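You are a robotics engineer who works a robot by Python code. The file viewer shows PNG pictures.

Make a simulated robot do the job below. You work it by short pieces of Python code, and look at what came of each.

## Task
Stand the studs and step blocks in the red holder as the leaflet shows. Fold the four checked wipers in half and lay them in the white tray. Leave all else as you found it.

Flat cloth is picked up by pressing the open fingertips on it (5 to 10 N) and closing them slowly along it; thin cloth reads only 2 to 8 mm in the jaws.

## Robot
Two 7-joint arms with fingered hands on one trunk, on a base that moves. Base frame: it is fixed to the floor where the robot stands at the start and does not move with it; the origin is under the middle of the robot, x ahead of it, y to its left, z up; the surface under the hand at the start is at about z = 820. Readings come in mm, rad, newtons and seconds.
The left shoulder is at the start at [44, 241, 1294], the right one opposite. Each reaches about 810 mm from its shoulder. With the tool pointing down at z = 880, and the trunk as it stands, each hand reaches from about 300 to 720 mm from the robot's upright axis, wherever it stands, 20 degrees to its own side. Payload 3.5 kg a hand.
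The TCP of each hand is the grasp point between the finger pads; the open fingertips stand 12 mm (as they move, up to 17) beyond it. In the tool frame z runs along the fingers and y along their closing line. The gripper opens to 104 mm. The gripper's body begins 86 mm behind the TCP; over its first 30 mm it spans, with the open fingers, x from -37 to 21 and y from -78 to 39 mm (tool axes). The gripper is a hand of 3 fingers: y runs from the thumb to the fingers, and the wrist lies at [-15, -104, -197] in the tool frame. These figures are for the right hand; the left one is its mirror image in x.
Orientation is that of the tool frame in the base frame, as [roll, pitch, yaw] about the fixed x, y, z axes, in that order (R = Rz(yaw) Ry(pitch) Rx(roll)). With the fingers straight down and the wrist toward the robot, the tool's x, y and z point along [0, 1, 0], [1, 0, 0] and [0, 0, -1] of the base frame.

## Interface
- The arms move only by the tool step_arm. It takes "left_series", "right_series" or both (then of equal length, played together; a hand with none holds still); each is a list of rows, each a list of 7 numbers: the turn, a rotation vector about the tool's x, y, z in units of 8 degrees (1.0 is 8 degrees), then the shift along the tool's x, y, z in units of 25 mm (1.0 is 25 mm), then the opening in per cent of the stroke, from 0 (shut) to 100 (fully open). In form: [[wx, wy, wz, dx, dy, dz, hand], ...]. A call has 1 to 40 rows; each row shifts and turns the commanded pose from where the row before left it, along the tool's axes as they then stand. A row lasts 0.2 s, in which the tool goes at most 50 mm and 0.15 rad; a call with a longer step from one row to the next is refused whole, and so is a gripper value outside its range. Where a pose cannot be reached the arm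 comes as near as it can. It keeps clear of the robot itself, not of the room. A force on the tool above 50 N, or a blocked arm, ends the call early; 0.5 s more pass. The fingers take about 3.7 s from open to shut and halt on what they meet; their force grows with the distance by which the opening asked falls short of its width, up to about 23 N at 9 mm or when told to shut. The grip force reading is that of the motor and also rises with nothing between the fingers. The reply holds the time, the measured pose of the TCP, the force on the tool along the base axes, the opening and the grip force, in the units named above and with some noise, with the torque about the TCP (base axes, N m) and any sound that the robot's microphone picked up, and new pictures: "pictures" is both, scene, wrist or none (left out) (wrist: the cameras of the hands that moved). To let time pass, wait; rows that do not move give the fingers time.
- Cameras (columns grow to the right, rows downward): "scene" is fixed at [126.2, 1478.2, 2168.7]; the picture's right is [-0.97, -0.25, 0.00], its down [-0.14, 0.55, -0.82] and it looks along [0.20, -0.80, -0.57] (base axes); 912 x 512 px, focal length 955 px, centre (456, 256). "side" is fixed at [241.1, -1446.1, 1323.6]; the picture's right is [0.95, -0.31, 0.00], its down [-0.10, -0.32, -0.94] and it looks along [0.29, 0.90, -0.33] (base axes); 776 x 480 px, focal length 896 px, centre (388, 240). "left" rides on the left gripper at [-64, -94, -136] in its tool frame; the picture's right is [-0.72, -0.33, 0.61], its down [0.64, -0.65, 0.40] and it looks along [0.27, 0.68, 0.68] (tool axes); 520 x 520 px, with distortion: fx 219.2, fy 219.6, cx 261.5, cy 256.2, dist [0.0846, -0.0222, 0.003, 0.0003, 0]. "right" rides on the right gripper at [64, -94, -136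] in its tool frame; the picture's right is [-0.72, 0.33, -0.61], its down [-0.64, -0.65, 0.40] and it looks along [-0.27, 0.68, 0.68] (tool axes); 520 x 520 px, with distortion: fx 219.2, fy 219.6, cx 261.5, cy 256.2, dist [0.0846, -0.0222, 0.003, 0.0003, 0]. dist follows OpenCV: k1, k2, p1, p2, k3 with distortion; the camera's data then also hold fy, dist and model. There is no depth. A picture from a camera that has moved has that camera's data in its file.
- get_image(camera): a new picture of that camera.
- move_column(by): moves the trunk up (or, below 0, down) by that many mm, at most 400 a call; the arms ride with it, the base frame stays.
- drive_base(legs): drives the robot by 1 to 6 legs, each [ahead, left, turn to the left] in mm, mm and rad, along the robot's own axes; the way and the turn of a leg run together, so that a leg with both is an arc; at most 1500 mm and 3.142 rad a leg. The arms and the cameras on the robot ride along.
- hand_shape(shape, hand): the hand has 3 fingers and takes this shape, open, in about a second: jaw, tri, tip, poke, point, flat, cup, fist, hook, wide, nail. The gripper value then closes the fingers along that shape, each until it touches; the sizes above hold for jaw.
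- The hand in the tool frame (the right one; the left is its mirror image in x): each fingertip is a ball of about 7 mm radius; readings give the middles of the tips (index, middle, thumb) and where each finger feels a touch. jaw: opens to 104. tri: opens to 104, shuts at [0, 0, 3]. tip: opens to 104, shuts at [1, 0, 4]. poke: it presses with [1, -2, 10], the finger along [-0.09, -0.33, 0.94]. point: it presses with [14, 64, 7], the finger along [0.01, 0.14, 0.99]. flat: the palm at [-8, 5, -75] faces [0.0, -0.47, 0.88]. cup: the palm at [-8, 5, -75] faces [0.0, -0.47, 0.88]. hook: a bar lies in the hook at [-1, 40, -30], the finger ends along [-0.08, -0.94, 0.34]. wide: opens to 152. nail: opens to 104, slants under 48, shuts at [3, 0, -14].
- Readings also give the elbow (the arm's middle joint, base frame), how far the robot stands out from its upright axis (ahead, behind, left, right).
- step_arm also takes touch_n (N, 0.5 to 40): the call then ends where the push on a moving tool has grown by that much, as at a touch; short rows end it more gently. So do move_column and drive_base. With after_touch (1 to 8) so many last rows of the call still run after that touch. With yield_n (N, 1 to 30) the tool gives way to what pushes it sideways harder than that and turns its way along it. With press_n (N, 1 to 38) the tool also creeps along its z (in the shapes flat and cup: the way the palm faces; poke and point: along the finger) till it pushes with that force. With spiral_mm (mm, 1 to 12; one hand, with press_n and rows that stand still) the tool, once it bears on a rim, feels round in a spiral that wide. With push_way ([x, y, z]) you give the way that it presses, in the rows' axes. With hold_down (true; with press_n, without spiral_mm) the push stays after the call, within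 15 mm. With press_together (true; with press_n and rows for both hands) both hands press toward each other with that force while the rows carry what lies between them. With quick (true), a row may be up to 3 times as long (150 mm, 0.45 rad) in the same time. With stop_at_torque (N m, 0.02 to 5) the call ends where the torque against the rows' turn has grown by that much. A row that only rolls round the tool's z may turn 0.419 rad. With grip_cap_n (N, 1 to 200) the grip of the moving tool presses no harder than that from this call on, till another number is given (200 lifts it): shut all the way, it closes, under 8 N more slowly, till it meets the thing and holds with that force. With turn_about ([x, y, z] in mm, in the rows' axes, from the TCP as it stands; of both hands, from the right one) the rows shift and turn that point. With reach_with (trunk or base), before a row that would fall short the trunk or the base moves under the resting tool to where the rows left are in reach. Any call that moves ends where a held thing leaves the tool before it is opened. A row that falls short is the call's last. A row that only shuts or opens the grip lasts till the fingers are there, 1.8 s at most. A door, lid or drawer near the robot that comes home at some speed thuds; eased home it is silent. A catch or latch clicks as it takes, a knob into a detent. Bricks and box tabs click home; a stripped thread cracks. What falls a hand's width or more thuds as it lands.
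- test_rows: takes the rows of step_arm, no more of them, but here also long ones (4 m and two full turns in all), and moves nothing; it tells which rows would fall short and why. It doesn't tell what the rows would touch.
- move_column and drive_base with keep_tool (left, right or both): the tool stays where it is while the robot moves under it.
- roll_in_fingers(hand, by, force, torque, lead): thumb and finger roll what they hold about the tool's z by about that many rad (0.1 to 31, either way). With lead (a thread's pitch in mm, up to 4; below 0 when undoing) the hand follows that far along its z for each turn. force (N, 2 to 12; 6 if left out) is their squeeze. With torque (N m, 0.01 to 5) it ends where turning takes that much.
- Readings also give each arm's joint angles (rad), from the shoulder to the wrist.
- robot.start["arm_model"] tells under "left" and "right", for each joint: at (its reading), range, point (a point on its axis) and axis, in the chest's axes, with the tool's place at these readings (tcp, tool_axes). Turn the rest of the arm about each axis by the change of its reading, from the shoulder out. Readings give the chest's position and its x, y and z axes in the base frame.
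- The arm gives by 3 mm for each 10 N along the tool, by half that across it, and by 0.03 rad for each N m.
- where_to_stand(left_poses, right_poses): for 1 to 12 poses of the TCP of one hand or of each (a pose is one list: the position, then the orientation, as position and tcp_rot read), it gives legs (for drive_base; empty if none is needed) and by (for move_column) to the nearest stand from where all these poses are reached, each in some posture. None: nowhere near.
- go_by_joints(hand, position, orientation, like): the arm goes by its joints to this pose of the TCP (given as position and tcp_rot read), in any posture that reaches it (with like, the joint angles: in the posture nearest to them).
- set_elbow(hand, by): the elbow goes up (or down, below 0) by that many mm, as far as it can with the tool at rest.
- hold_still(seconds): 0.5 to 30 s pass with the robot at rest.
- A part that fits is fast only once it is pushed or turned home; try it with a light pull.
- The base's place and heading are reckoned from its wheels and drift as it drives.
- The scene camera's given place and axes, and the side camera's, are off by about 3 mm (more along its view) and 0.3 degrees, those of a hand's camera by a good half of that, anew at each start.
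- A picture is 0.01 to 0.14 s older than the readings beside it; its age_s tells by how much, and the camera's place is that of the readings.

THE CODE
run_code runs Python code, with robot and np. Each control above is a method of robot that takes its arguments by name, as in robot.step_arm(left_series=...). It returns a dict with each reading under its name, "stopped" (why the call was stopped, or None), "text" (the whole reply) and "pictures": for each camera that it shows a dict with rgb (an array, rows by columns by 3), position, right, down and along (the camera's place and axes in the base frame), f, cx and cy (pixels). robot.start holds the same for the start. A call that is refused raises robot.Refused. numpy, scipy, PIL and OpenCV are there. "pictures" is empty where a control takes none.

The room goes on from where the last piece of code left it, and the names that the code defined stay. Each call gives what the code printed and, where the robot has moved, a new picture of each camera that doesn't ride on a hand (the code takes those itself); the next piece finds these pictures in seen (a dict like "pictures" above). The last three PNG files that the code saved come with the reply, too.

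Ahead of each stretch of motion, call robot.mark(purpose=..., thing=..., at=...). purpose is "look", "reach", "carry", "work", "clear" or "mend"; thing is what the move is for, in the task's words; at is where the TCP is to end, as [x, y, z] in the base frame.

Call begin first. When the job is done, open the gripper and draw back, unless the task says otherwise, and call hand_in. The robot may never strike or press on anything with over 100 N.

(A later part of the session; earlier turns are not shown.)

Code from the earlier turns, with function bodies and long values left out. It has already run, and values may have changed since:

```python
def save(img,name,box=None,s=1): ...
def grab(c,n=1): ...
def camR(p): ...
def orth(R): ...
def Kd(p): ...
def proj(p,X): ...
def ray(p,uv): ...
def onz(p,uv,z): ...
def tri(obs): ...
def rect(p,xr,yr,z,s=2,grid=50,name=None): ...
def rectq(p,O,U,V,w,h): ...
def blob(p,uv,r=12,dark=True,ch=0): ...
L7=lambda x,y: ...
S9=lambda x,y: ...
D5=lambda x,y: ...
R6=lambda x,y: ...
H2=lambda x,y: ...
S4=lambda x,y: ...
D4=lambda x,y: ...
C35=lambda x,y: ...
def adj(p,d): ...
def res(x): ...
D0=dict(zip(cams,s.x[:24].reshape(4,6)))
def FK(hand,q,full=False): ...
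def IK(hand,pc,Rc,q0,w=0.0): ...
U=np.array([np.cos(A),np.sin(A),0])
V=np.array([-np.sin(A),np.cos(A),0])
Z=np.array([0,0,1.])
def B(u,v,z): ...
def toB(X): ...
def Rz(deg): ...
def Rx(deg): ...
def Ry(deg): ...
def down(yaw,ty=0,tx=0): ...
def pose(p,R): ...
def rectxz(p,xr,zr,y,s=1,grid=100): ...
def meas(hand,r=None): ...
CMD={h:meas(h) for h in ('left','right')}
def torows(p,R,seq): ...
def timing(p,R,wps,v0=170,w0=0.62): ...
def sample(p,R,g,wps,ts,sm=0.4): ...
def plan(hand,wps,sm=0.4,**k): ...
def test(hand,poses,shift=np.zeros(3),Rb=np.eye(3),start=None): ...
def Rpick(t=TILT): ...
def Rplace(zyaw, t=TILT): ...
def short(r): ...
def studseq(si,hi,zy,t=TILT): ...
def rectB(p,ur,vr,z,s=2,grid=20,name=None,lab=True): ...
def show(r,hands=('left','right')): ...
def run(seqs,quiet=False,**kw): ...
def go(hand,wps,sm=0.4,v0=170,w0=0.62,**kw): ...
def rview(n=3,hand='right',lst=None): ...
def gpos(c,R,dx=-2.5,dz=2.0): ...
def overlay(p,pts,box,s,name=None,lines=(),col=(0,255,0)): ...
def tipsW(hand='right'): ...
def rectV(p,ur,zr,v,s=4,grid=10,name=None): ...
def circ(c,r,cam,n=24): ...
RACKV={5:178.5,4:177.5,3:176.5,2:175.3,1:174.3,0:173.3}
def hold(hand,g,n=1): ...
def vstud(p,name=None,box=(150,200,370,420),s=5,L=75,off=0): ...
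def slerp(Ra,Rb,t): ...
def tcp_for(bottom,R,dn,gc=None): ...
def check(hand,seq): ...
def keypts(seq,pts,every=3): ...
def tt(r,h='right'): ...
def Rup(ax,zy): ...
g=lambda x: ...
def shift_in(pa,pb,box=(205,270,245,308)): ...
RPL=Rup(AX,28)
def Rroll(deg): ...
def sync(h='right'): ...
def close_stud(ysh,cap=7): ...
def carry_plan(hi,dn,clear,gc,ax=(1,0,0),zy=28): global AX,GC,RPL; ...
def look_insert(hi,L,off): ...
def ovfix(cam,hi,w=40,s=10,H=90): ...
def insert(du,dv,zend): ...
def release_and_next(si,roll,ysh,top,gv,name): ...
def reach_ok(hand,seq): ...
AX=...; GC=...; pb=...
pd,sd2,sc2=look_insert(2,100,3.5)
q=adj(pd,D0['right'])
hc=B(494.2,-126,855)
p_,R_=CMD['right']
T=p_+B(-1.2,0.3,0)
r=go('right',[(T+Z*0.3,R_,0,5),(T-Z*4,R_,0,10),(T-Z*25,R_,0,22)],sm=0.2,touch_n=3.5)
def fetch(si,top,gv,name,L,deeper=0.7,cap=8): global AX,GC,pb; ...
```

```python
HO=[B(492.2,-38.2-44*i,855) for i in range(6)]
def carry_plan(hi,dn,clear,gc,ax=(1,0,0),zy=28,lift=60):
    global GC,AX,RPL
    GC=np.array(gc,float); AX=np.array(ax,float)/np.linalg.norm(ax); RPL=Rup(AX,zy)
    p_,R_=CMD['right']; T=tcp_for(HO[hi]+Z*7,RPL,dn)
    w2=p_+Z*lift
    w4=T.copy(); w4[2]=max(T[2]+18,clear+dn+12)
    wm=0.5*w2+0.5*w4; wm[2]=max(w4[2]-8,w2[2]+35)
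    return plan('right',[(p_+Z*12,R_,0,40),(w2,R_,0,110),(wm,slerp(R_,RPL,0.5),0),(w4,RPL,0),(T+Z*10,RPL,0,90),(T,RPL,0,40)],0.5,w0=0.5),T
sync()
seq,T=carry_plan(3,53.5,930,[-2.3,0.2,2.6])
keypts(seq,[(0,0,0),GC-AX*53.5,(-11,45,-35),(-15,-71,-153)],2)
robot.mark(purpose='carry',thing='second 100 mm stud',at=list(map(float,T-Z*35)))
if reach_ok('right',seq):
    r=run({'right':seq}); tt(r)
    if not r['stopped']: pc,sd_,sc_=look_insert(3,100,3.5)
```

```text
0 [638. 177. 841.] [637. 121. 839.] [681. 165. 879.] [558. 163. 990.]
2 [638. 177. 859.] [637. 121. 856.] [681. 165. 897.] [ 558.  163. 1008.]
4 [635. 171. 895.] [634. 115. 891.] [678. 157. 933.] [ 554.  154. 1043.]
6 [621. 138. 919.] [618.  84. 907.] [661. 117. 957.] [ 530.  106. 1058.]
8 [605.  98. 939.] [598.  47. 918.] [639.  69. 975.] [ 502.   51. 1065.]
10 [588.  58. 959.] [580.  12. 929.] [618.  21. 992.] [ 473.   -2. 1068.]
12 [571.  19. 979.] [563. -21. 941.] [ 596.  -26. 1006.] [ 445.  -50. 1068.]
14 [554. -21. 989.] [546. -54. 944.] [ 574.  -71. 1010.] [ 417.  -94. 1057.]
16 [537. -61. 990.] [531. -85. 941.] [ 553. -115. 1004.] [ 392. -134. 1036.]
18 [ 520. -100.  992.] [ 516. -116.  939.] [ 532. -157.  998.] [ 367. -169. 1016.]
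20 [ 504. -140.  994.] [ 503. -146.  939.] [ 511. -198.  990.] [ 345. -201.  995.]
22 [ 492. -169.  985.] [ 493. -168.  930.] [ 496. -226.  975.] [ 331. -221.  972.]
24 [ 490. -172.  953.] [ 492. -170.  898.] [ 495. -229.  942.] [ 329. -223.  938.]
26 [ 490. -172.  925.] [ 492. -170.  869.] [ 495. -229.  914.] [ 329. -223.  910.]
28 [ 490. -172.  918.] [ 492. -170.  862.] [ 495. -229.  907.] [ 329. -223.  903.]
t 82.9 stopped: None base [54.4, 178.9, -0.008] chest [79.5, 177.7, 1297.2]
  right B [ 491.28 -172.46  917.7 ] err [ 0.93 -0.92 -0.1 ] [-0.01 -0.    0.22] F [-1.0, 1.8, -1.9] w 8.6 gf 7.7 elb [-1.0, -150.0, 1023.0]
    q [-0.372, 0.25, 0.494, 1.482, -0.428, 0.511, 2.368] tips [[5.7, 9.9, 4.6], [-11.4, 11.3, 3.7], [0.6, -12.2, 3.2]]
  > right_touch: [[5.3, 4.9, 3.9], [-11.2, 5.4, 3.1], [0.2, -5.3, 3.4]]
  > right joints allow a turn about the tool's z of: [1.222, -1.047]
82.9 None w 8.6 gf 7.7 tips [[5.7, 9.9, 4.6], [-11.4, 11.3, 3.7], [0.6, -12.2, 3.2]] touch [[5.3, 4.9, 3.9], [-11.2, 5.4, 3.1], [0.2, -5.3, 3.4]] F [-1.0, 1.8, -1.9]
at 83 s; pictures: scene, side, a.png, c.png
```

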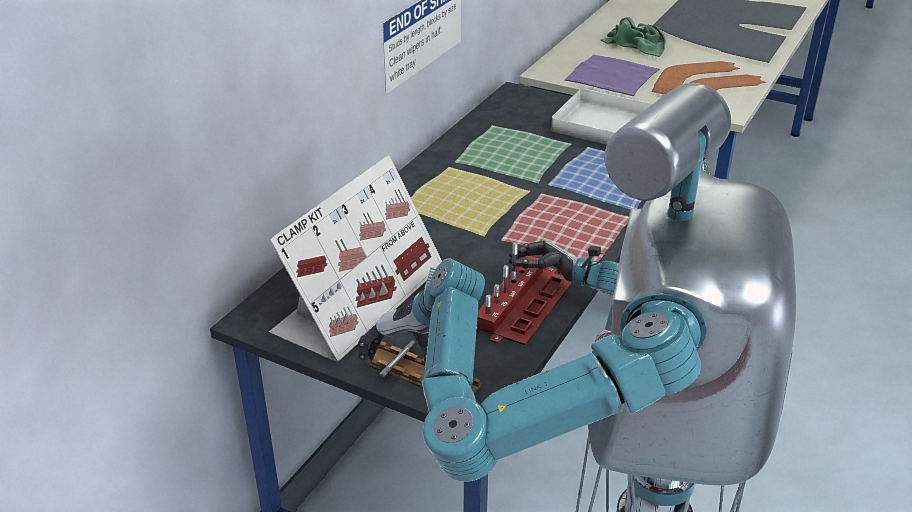

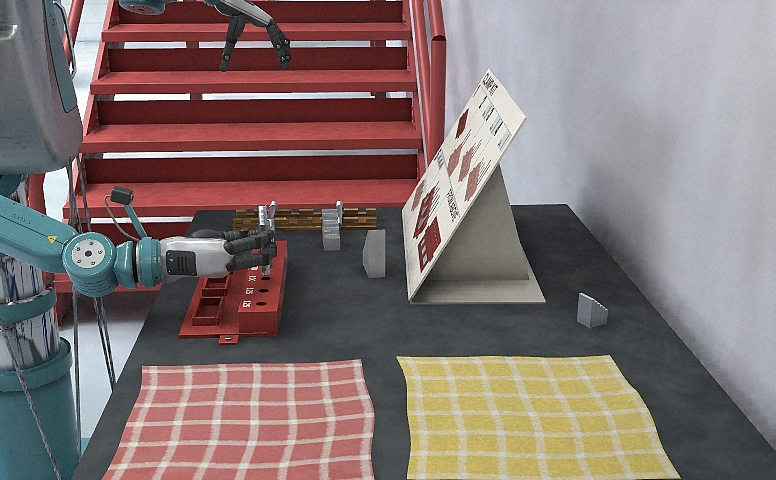

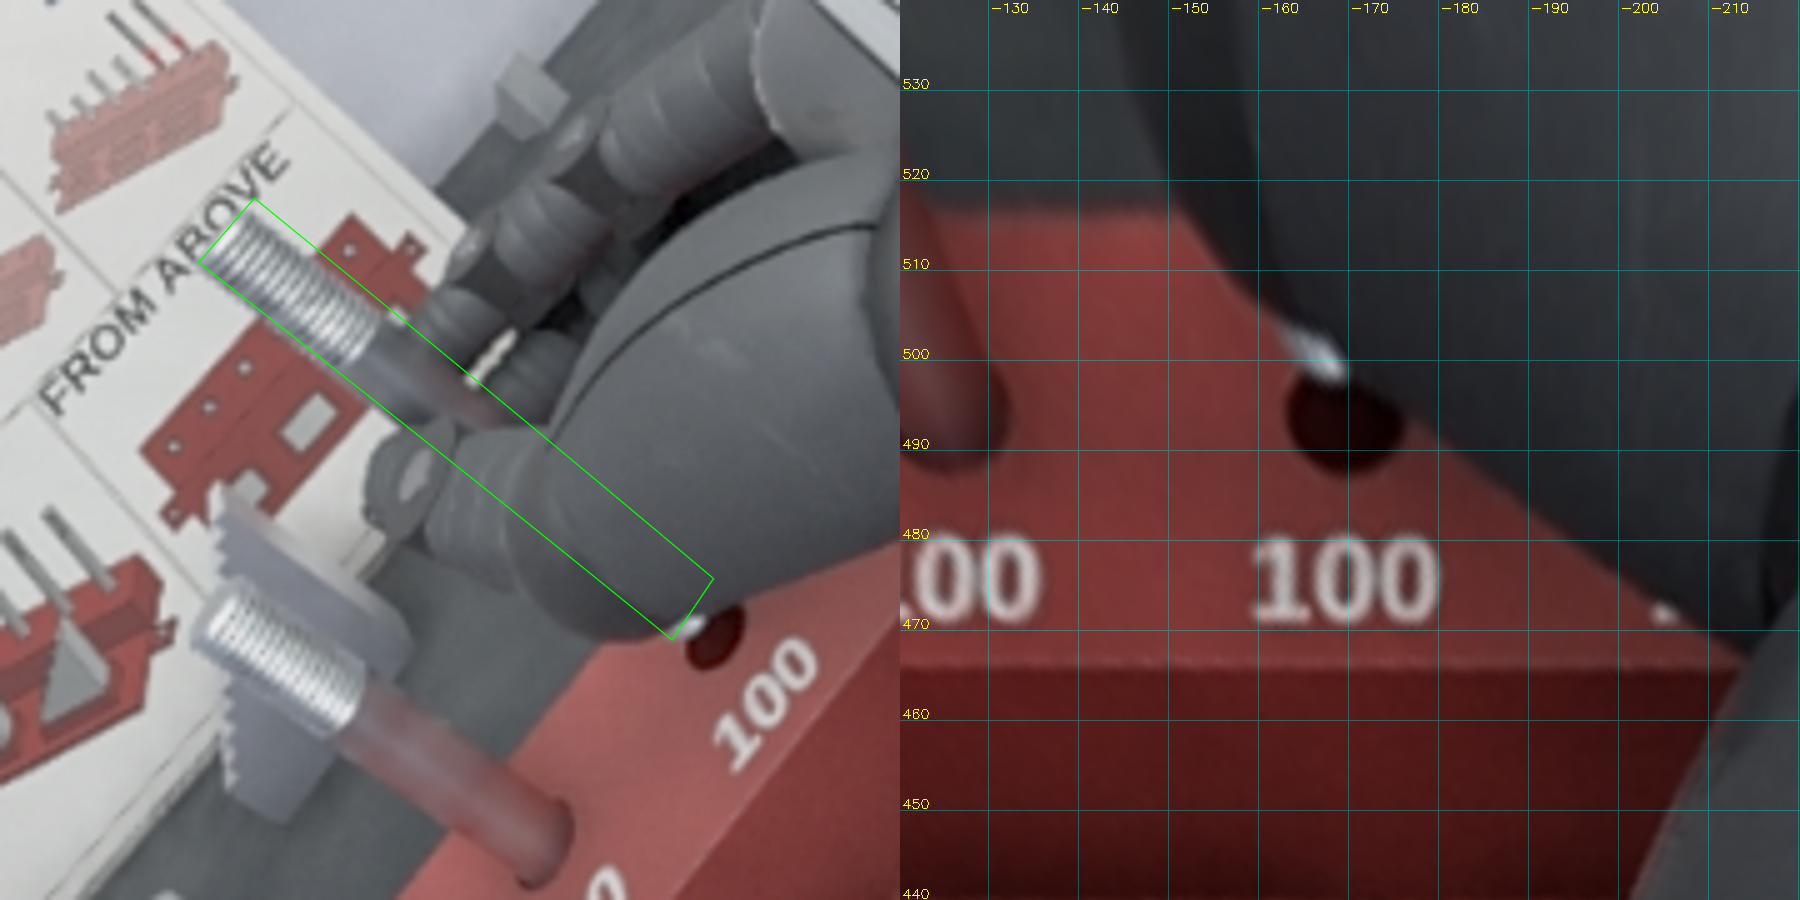

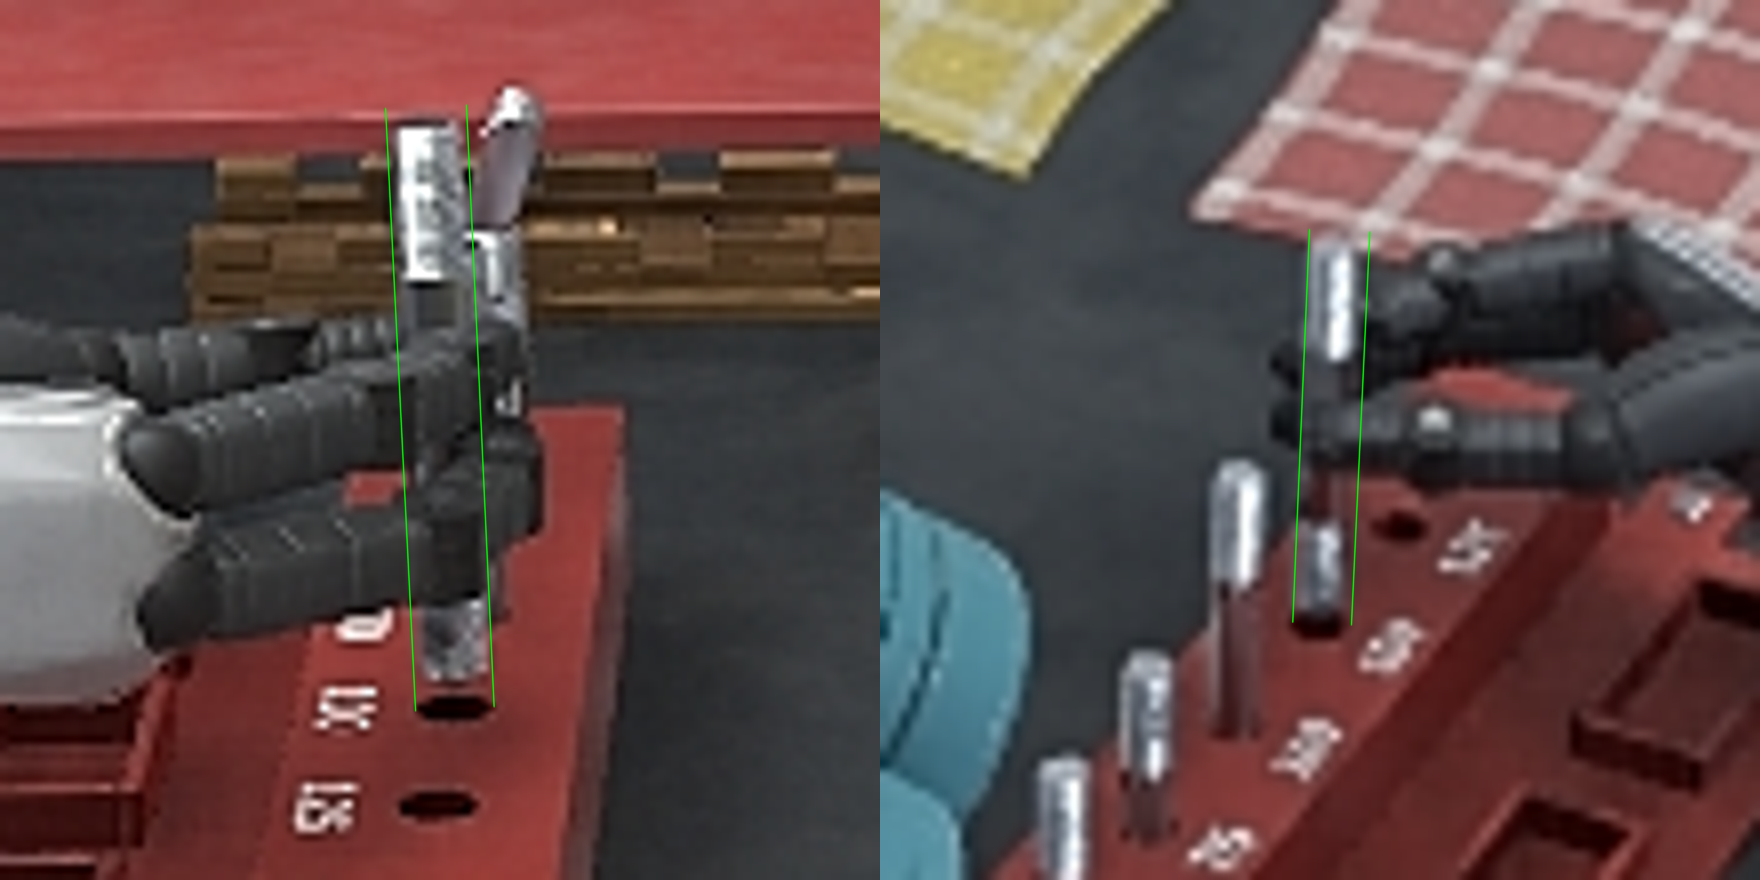

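```python
r=insert(-0.9,0.6,884)
if not r['stopped']: fetch(4,925,RACKV[4]+0.5,'first 125 mm stud',125,deeper=1.2,cap=8)
```

```text
t 85.1 stopped: None base [54.4, 178.9, -0.008] chest [79.5, 177.7, 1297.2]
  right B [ 490.18 -171.82  883.6 ] err [ 0.75 -0.82 -0.5 ] [-0.01 -0.1   0.19] F [-0.5, 1.4, -1.2] w 8.6 gf 8.3 elb [19.0, -145.0, 1015.0]
    q [-0.298, 0.23, 0.496, 1.309, -0.419, 0.623, 2.295] tips [[5.7, 9.9, 4.6], [-11.4, 11.3, 3.7], [-1.1, -12.2, 2.8]]
  > right_touch: [[5.2, 5.0, 3.8], [-11.0, 5.9, 4.8], [0.2, -6.0, 3.0]]
  > right joints allow a turn about the tool's z of: [1.222, -0.698]
85.1 None w 8.6 gf 8.3 tips [[5.7, 9.9, 4.6], [-11.4, 11.3, 3.7], [-1.1, -12.2, 2.8]] touch [[5.2, 5.0, 3.8], [-11.0, 5.9, 4.8], [0.2, -6.0, 3.0]] F [-0.5, 1.4, -1.2]
86.3 None w 20.5 gf 0.0 tips [[6.0, 16.0, 4.2], [-11.1, 17.6, 4.5], [0.4, -18.8, 2.4]] touch None F [-0.8, 1.5, -0.4]
0 [ 487. -174.  886.] [ 492. -231.  875.] [ 327. -225.  871.]
3 [ 472. -189.  929.] [ 477. -246.  920.] [ 311. -242.  918.]
6 [ 472. -148.  966.] [ 482. -205.  968.] [ 318. -214.  982.]
9 [474. -72. 968.] [ 492. -124.  986.] [ 333. -146. 1027.]
12 [475.   6. 963.] [503. -35. 993.] [ 354.  -59. 1063.]
15 [477.  99. 925.] [513.  72. 961.] [ 378.   57. 1056.]
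18 [478. 177. 883.] [521. 164. 920.] [ 398.  162. 1031.]
21 [478. 180. 847.] [521. 168. 884.] [399. 167. 996.]
23 [478. 180. 839.] [521. 168. 876.] [399. 167. 988.]
t 91.5 stopped: None base [54.4, 178.9, -0.008] chest [79.5, 177.8, 1296.4]
  right B [477.18 180.38 839.3 ] err [-1.01  0.34  0.3 ] [-0.07  0.01 -0.18] F [-0.1, -0.4, 1.1] w 20.8 gf 0.1 elb [226.0, -153.0, 1035.0]
    q [0.468, 0.382, -0.998, 1.745, -0.126, -1.428, 1.281] tips [[6.0, 16.0, 4.2], [-11.1, 17.6, 4.5], [0.4, -18.8, 2.4]]
  > right_touch: [-, -, [3.9, -22.6, 11.7]]
  > right joints allow a turn about the tool's z of: [1.571, -4.014]
93.1 None w 11.8 gf 7.8 tips [[5.9, 10.7, 3.7], [-10.2, 12.4, 2.5], [0.2, -11.4, 2.5]] touch [[6.0, 6.2, 3.3], [-10.8, 6.3, 2.2], [-1.0, -4.8, 1.6]] F [0.5, -0.4, 0.0]
t 93.1 stopped: None base [54.4, 178.9, -0.008] chest [79.7, 177.8, 1296.3]
  right B [477.28 180.41 839.1 ] err [ 0.1  0.  -0.2] [ 0.06 -0.    0.  ] F [0.5, -0.4, 0.0] w 11.8 gf 7.8 elb [226.0, -153.0, 1035.0]
    q [0.468, 0.382, -0.998, 1.744, -0.126, -1.428, 1.281] tips [[5.9, 10.7, 3.7], [-10.2, 12.4, 2.5], [0.2, -11.4, 2.5]]
  > right_touch: [[6.0, 6.2, 3.3], [-10.8, 6.3, 2.2], [-1.0, -4.8, 1.6]]
  > right joints allow a turn about the tool's z of: [1.571, -4.014]
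at 93 s; pictures: scene, side, a.png
```

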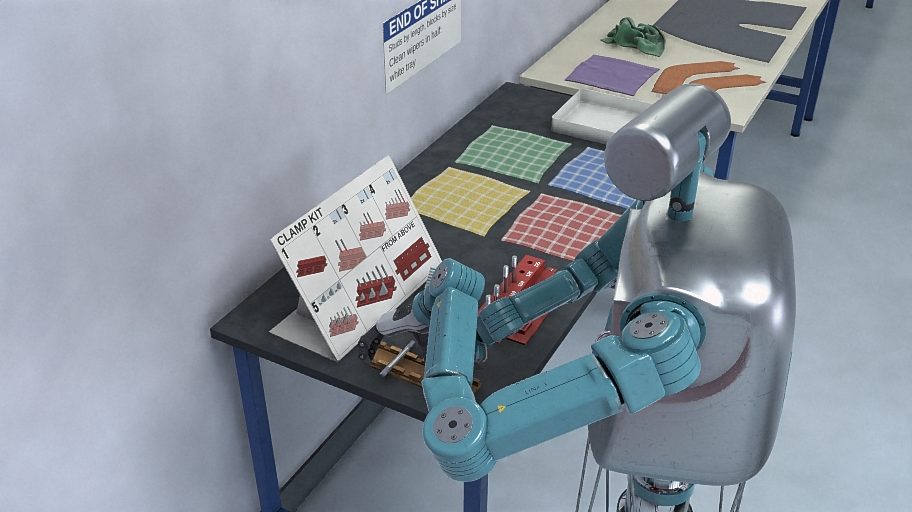

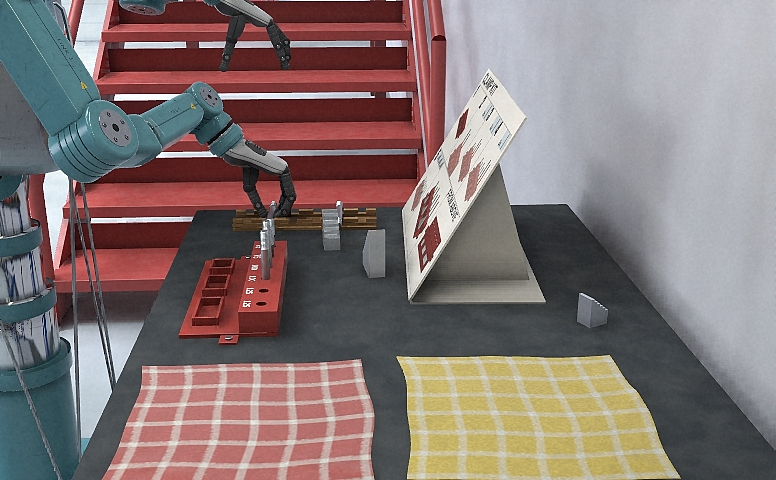

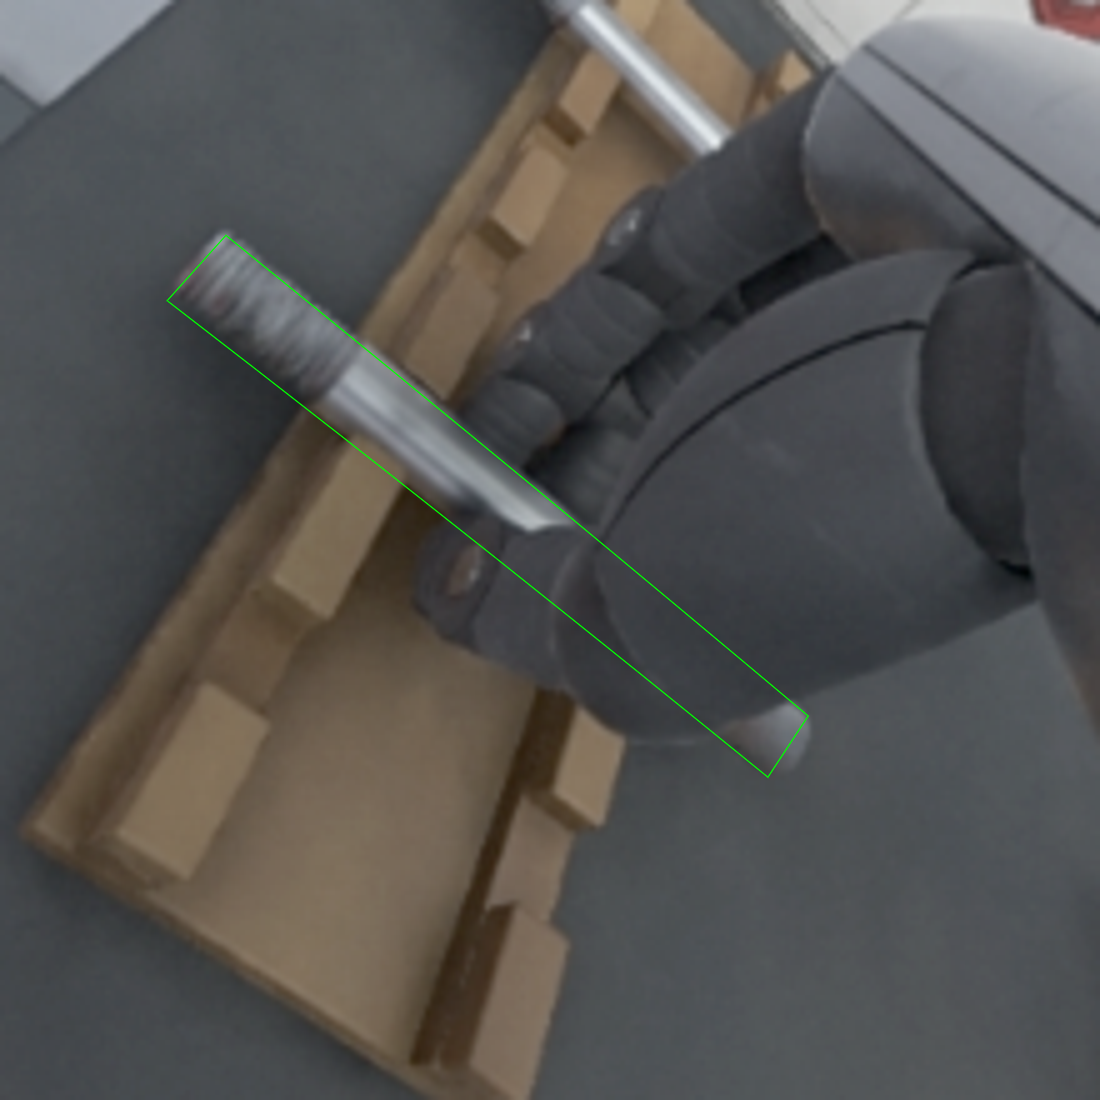

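```python
sync()
seq,T=carry_plan(4,64.5,934,[-2.3,0.6,2.2],lift=70)
keypts(seq,[(0,0,0),GC-AX*64.5,(-11,45,-35),(-15,-71,-153)],2)
def lowclear(seq,dn,tops):
    m=1e9
    for p,R,_ in seq[:-7]:
        for s_ in np.linspace(-dn,0,8):
            X=toB(p+R@(GC+AX*s_))
            for (u,v,zt,rad) in tops:
                dh=max(np.hypot(X[0]-u,X[1]-v)-rad-6,0); dz=max(X[2]-3-zt,0); m=min(m,np.hypot(dh,dz))
    return m
tops=[(492,-38,900,6),(492,-82,900,6),(492,-126,925,6),(492,-170,925,6),(582,75,875,15),(648,-75,894,15)]
cl=lowclear(seq,64.5,tops); print(cl)
robot.mark(purpose='carry',thing='first 125 mm stud',at=list(map(float,T-Z*35)))
if cl>12 and reach_ok('right',seq):
    r=run({'right':seq}); tt(r)
    if not r['stopped']: pc,sd_,sc_=look_insert(4,125,2)
```

```text
0 [477. 180. 841.] [477. 114. 839.] [520. 169. 878.] [398. 167. 990.]
2 [477. 180. 860.] [477. 114. 857.] [520. 169. 897.] [ 398.  167. 1009.]
4 [477. 177. 899.] [477. 110. 895.] [520. 164. 936.] [ 397.  161. 1047.]
6 [478. 143. 927.] [475.  78. 915.] [518. 124. 964.] [ 390.  114. 1068.]
8 [480.  97. 948.] [473.  35. 925.] [515.  69. 985.] [ 379.   51. 1076.]
10 [482.  51. 970.] [472.  -6. 936.] [ 512.   14. 1003.] [ 368.   -8. 1081.]
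12 [483.   5. 992.] [473. -45. 948.] [ 509.  -39. 1020.] [ 358.  -64. 1083.]
14 [ 485.  -42. 1003.] [475. -82. 951.] [ 505.  -91. 1025.] [ 348. -115. 1073.]
16 [ 486.  -88. 1005.] [ 478. -118.  946.] [ 502. -142. 1019.] [ 341. -161. 1052.]
18 [ 488. -134. 1007.] [ 482. -153.  943.] [ 499. -191. 1013.] [ 335. -203. 1031.]
20 [ 489. -180. 1009.] [ 488. -188.  943.] [ 496. -238. 1005.] [ 331. -241. 1010.]
22 [ 490. -212.  999.] [ 492. -212.  932.] [ 495. -269.  989.] [ 329. -264.  985.]
24 [ 490. -215.  966.] [ 492. -214.  899.] [ 495. -272.  955.] [ 329. -266.  951.]
26 [ 490. -215.  937.] [ 492. -214.  870.] [ 495. -272.  926.] [ 329. -266.  922.]
28 [ 490. -215.  929.] [ 492. -214.  862.] [ 495. -272.  918.] [ 329. -266.  914.]
14.765748156667314
t 99.2 stopped: None base [54.4, 178.9, -0.008] chest [79.5, 177.7, 1296.8]
  right B [ 489.7  -215.62  928.8 ] err [-0.56 -0.25  0.  ] [-0.19 -0.19 -0.1 ] F [-0.7, 1.5, -1.5] w 10.6 gf 7.9 elb [-5.0, -179.0, 1036.0]
    q [-0.401, 0.347, 0.525, 1.429, -0.358, 0.548, 2.396] tips [[5.9, 10.7, 3.7], [-11.4, 12.1, 4.3], [1.8, -10.4, 2.0]]
  > right_touch: [[5.8, 6.1, 3.0], [-10.9, 6.1, 3.6], [1.1, -5.0, 3.2]]
  > right joints allow a turn about the tool's z of: [1.222, -1.047]
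99.2 None w 10.6 gf 7.9 tips [[5.9, 10.7, 3.7], [-11.4, 12.1, 4.3], [1.8, -10.4, 2.0]] touch [[5.8, 6.1, 3.0], [-10.9, 6.1, 3.6], [1.1, -5.0, 3.2]] F [-0.7, 1.5, -1.5]
at 99 s; pictures: scene, side, a.png, c.png
```

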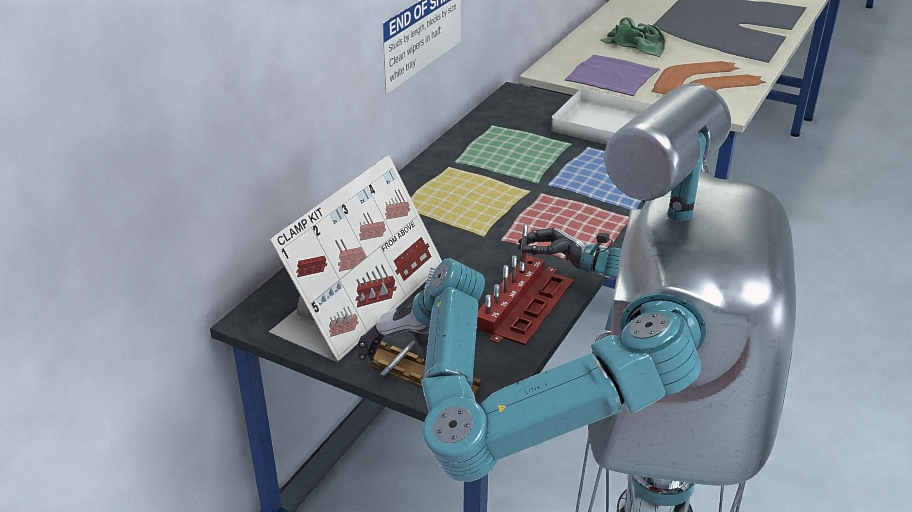

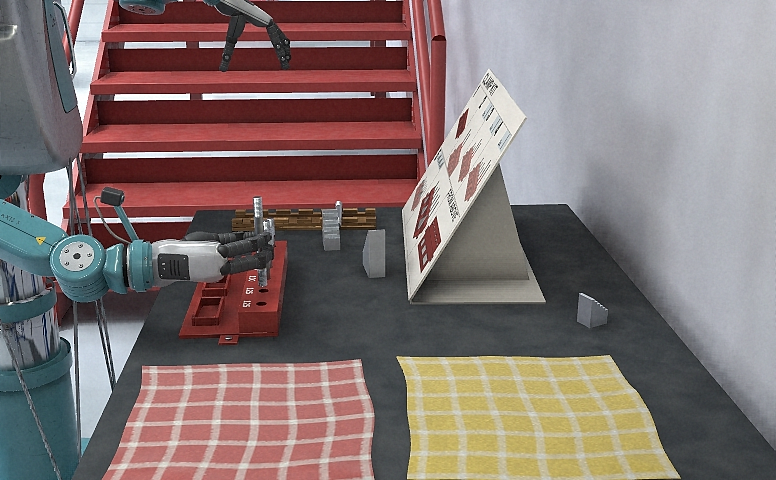

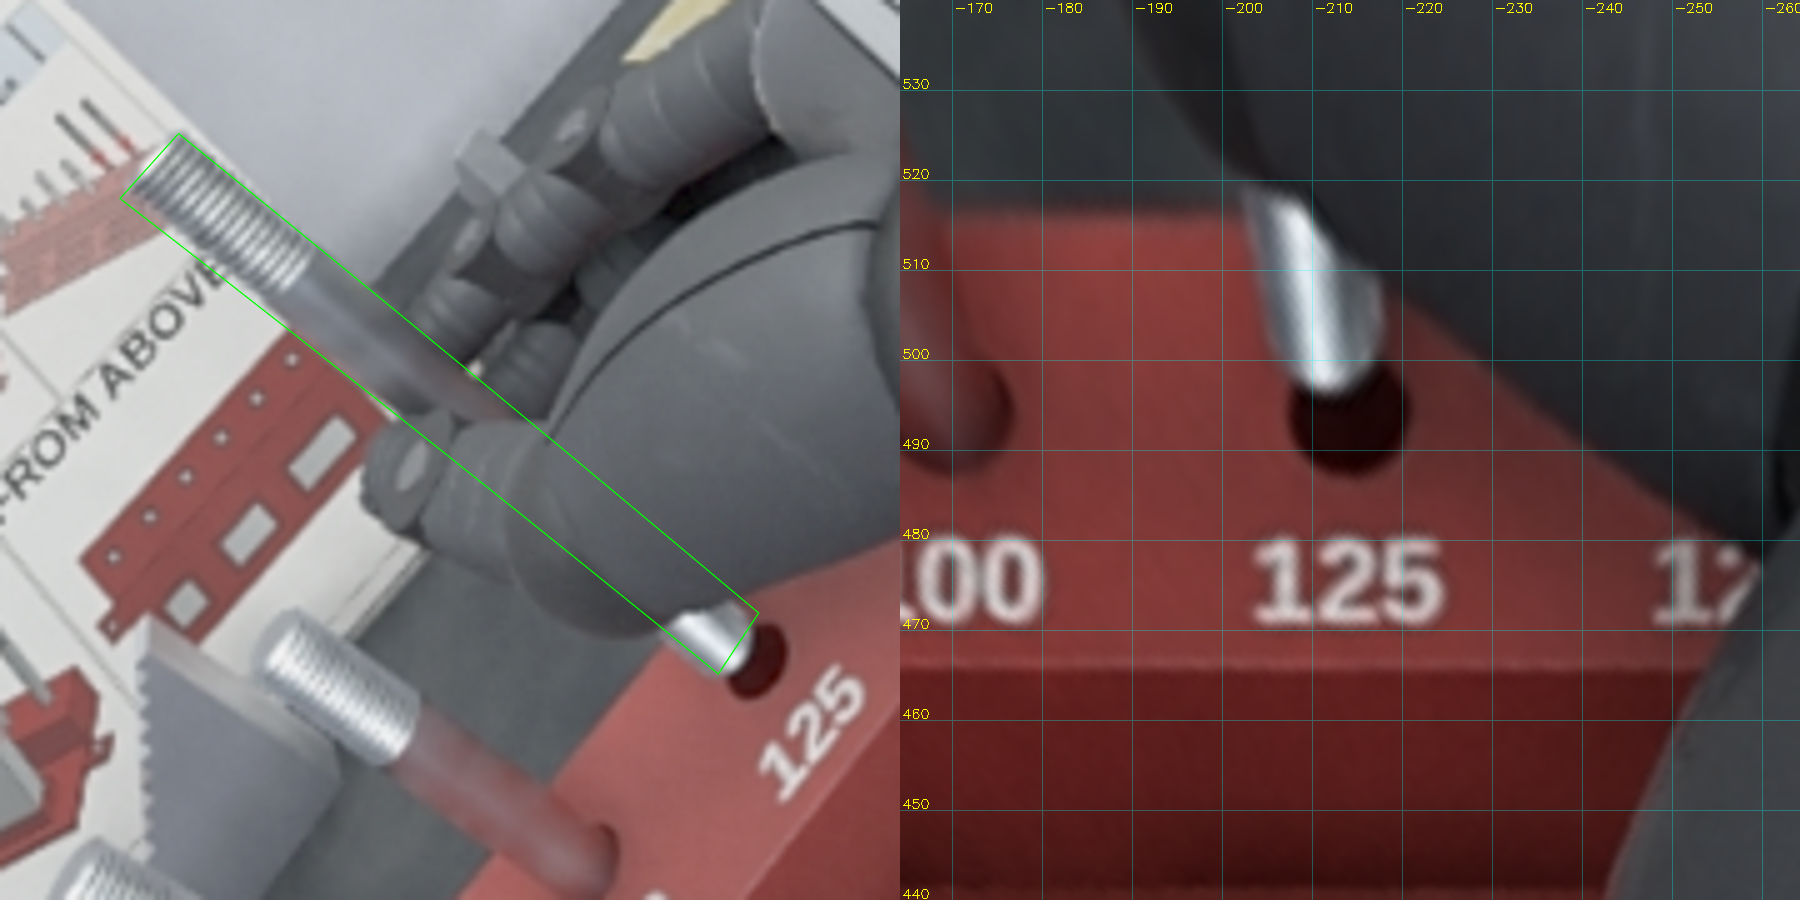

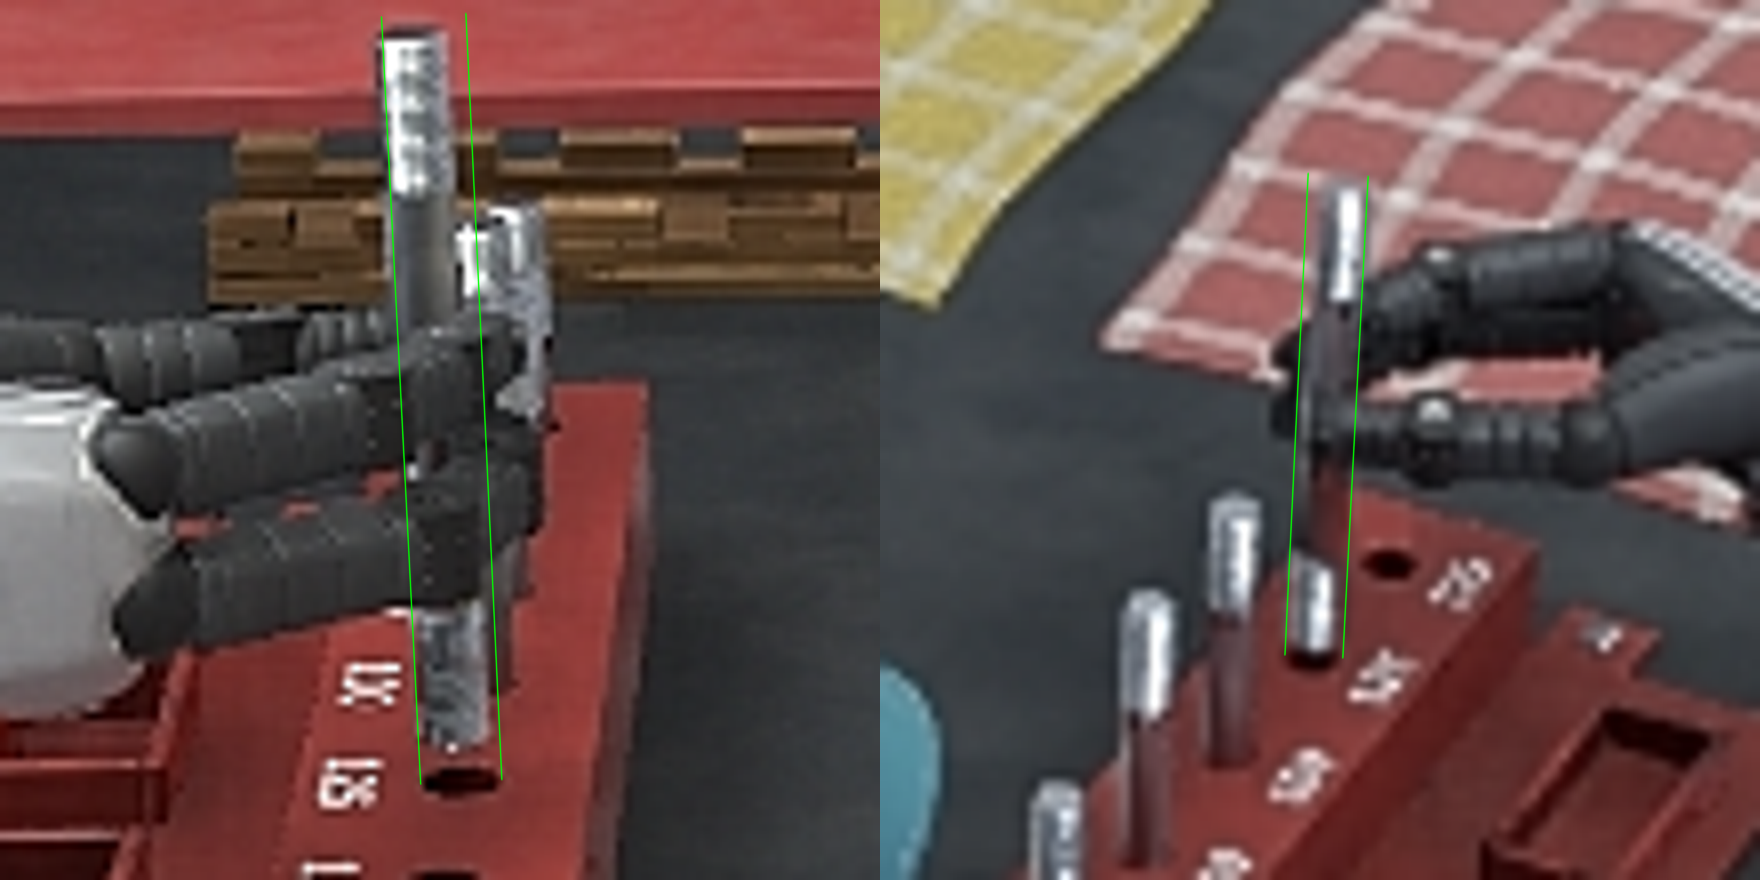

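```python
r=insert(0.2,-0.5,895)
if not r['stopped']: fetch(1,950,RACKV[1]+0.5,'second 125 mm stud',125,deeper=1.2,cap=8)
```

```text
t 101.6 stopped: None base [54.4, 178.9, -0.008] chest [79.5, 177.7, 1296.8]
  right B [ 489.79 -215.6   894.5 ] err [-0.52  0.28 -0.5 ] [-0.35 -0.22  0.  ] F [-0.3, 2.0, -1.6] w 10.6 gf 8.2 elb [16.0, -175.0, 1026.0]
    q [-0.319, 0.333, 0.511, 1.253, -0.353, 0.658, 2.328] tips [[5.9, 10.7, 3.7], [-11.4, 12.1, 4.3], [1.8, -10.4, 2.0]]
  > right_touch: [[6.8, 5.7, 2.6], [-10.9, 6.0, 3.1], [1.4, -5.0, 3.1]]
  > right joints allow a turn about the tool's z of: [1.222, -0.698]
101.6 None w 10.6 gf 8.2 tips [[5.9, 10.7, 3.7], [-11.4, 12.1, 4.3], [1.8, -10.4, 2.0]] touch [[6.8, 5.7, 2.6], [-10.9, 6.0, 3.1], [1.4, -5.0, 3.1]] F [-0.3, 2.0, -1.6]
102.9 None w 21.8 gf 0.0 tips [[6.2, 17.4, 3.7], [-10.7, 17.9, 3.4], [0.2, -18.3, 2.6]] touch None F [-0.2, 1.9, -0.7]
0 [ 487. -218.  897.] [ 491. -275.  886.] [ 326. -268.  882.]
3 [ 471. -232.  939.] [ 476. -289.  929.] [ 310. -284.  927.]
6 [ 480. -205.  990.] [ 488. -262.  989.] [ 322. -267.  998.]
9 [ 506. -122.  992.] [ 522. -176. 1007.] [ 361. -194. 1042.]
12 [531. -39. 993.] [ 557.  -83. 1020.] [ 405. -107. 1083.]
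15 [558.  47. 956.] [591.  14. 991.] [ 450.   -6. 1076.]
18 [585. 133. 912.] [624. 113. 950.] [ 496.  104. 1054.]
21 [598. 177. 867.] [641. 165. 904.] [ 519.  164. 1016.]
24 [598. 177. 841.] [641. 165. 878.] [519. 164. 990.]
25 [598. 177. 839.] [641. 165. 876.] [519. 164. 988.]
t 109.1 stopped: None base [54.4, 178.9, -0.008] chest [79.5, 177.8, 1296.8]
  right B [596.65 178.02 840.8 ] err [-1.51  1.34  1.8 ] [ 0.1   0.18 -0.12] F [0.2, -0.2, -0.1] w 22.7 gf 0.0 elb [294.0, -137.0, 1076.0]
    q [0.744, 0.326, -1.009, 1.3, 0.087, -1.168, 1.192] tips [[5.9, 18.6, 4.0], [-10.7, 17.9, 3.4], [-0.9, -19.2, 2.8]]
  > right joints allow a turn about the tool's z of: [1.047, -1.047]
110.8 None w 13.4 gf 7.6 tips [[6.1, 10.6, 2.4], [-10.8, 11.9, 3.4], [0.2, -11.6, 2.2]] touch [[6.7, 5.9, 3.2], [-11.1, 6.0, 3.2], [0.5, -5.7, 2.2]] F [0.3, 0.0, -0.4]
t 110.8 stopped: None base [54.4, 178.9, -0.008] chest [79.6, 177.8, 1296.8]
  right B [596.75 178.04 839.7 ] err [0.1 0.  0.1] [0. 0. 0.] F [0.3, 0.0, -0.4] w 13.4 gf 7.6 elb [294.0, -136.0, 1076.0]
    q [0.742, 0.325, -1.009, 1.297, 0.086, -1.164, 1.194] tips [[6.1, 10.6, 2.4], [-10.8, 11.9, 3.4], [0.2, -11.6, 2.2]]
  > right_touch: [[6.7, 5.9, 3.2], [-11.1, 6.0, 3.2], [0.5, -5.7, 2.2]]
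  > right joints allow a turn about the tool's z of: [1.047, -1.047]
at 111 s; pictures: scene, side, a.png
```

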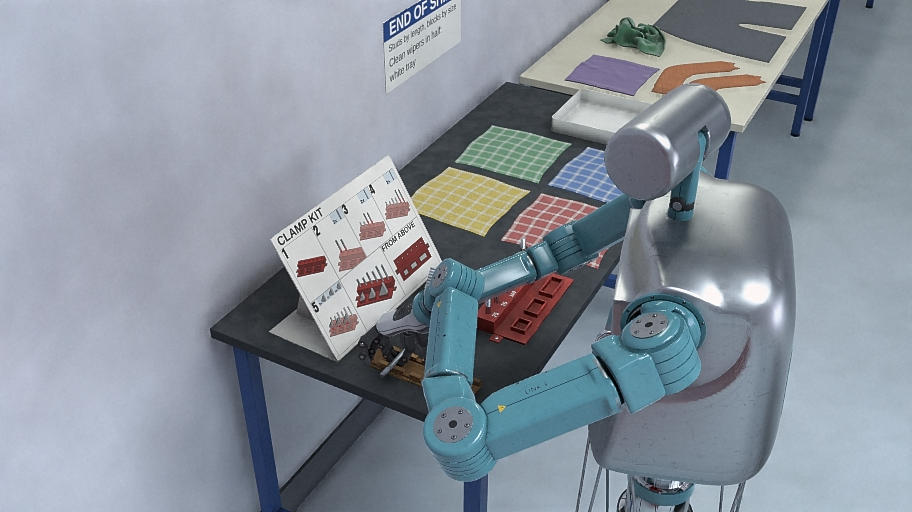

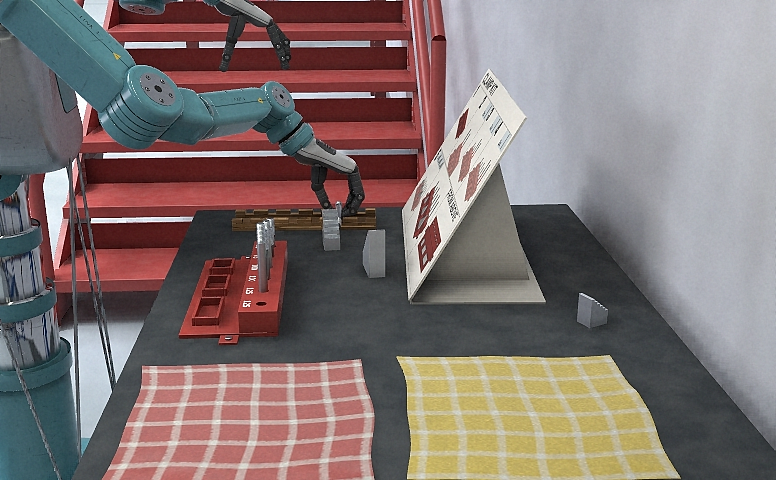

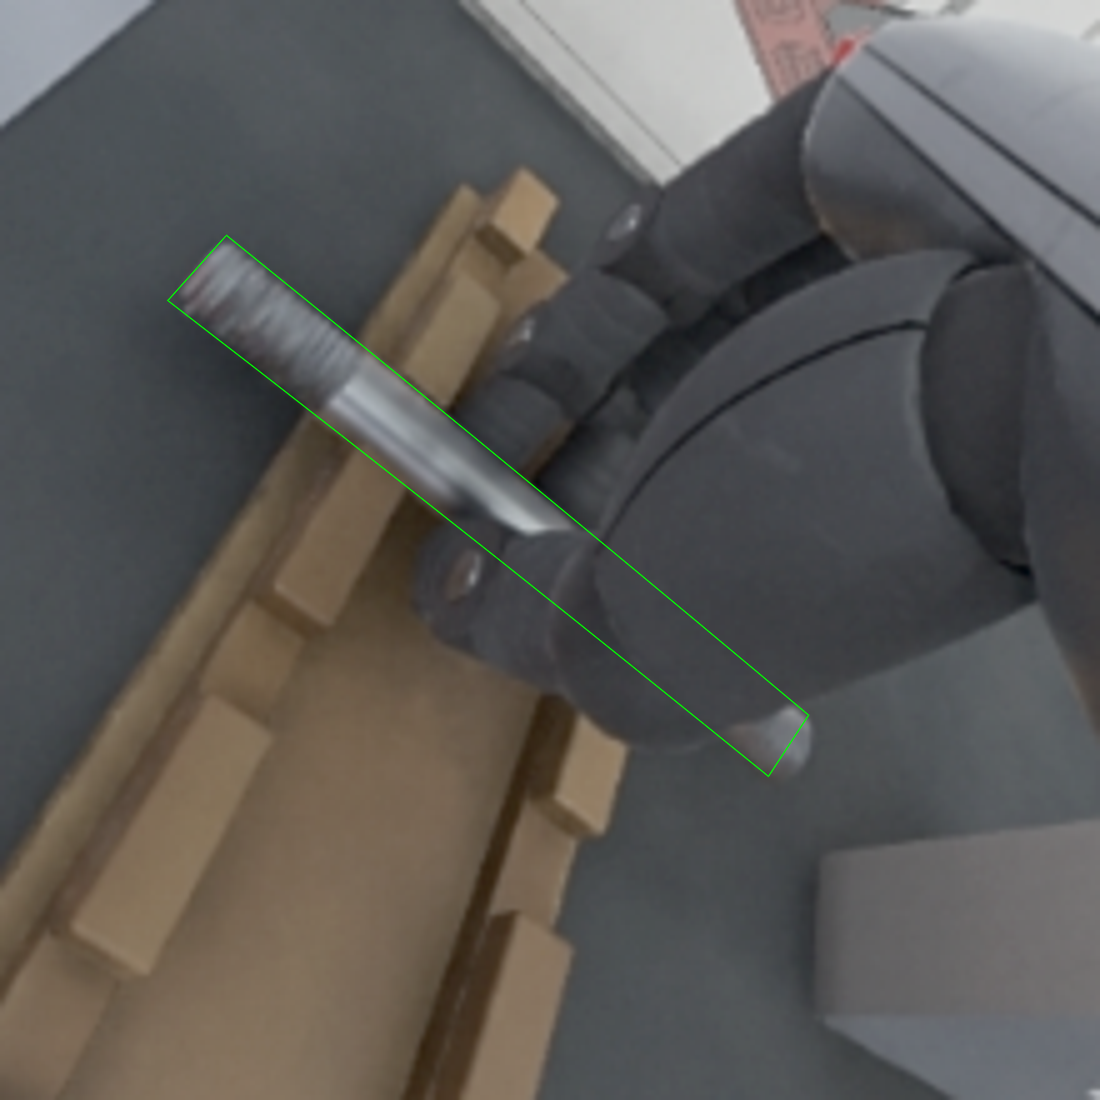

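```python
sync()
seq,T=carry_plan(5,65.2,956,[-2.3,0.3,2.6],lift=75)
keypts(seq,[(0,0,0),GC-AX*65,(-11,45,-35),(-15,-71,-153)],3)
tops.append((492,-214,950,6))
cl=lowclear(seq,65,tops); print(cl)
robot.mark(purpose='carry',thing='second 125 mm stud',at=list(map(float,T-Z*35)))
if cl>12 and reach_ok('right',seq):
    r=run({'right':seq}); tt(r)
    if not r['stopped']: pc,sd_,sc_=look_insert(5,125,2.7)
```

```text
0 [597. 178. 841.] [596. 111. 839.] [640. 166. 879.] [518. 164. 991.]
3 [597. 178. 878.] [596. 111. 875.] [640. 166. 915.] [ 518.  164. 1027.]
6 [589. 146. 931.] [585.  79. 921.] [629. 128. 969.] [ 502.  119. 1074.]
9 [571.  70. 969.] [562.   9. 942.] [ 605.   39. 1004.] [ 466.   20. 1092.]
12 [ 552.   -5. 1007.] [542. -56. 965.] [ 579.  -47. 1036.] [ 430.  -71. 1103.]
15 [ 534.  -80. 1027.] [ 524. -118.  972.] [ 553. -131. 1046.] [ 395. -154. 1091.]
18 [ 515. -156. 1029.] [ 509. -178.  966.] [ 528. -212. 1037.] [ 364. -226. 1059.]
21 [ 497. -231. 1032.] [ 497. -236.  965.] [ 504. -288. 1026.] [ 338. -289. 1029.]
24 [ 490. -260. 1001.] [ 492. -258.  933.] [ 495. -317.  990.] [ 329. -311.  986.]
27 [ 490. -260.  949.] [ 492. -258.  882.] [ 495. -317.  938.] [ 329. -311.  934.]
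30 [ 490. -260.  930.] [ 492. -258.  862.] [ 495. -317.  918.] [ 329. -311.  914.]
11.78286686231661
at 111 s; pictures: none, as the robot has not moved
```

```python
seq,T=carry_plan(5,65.2,960,[-2.3,0.3,2.6],lift=75)
cl=lowclear(seq,65,tops); print(cl)
if cl>12 and reach_ok('right',seq):
    r=run({'right':seq}); tt(r)
    if not r['stopped']: pc,sd_,sc_=look_insert(5,125,2.7)
```

```text
15.776993054888067
t 117.3 stopped: None base [54.4, 178.9, -0.008] chest [79.7, 177.7, 1295.9]
  right B [ 490.75 -260.17  928.8 ] err [ 0.54 -0.59 -0.7 ] [ 0.21  0.1  -0.19] F [-0.8, 1.7, -2.0] w 13.1 gf 8.4 elb [1.0, -224.0, 1057.0]
    q [-0.424, 0.522, 0.449, 1.271, -0.082, 0.641, 2.279] tips [[6.1, 10.6, 2.4], [-10.8, 11.9, 3.4], [0.2, -11.6, 2.2]]
  > right_touch: [[6.2, 6.0, 2.9], [-11.1, 6.3, 2.6], [-0.6, -5.8, 2.2]]
  > right joints allow a turn about the tool's z of: [1.047, -0.698]
117.3 None w 13.1 gf 8.4 tips [[6.1, 10.6, 2.4], [-10.8, 11.9, 3.4], [0.2, -11.6, 2.2]] touch [[6.2, 6.0, 2.9], [-11.1, 6.3, 2.6], [-0.6, -5.8, 2.2]] F [-0.8, 1.7, -2.0]
at 117 s; pictures: scene, side, a.png, c.png
```

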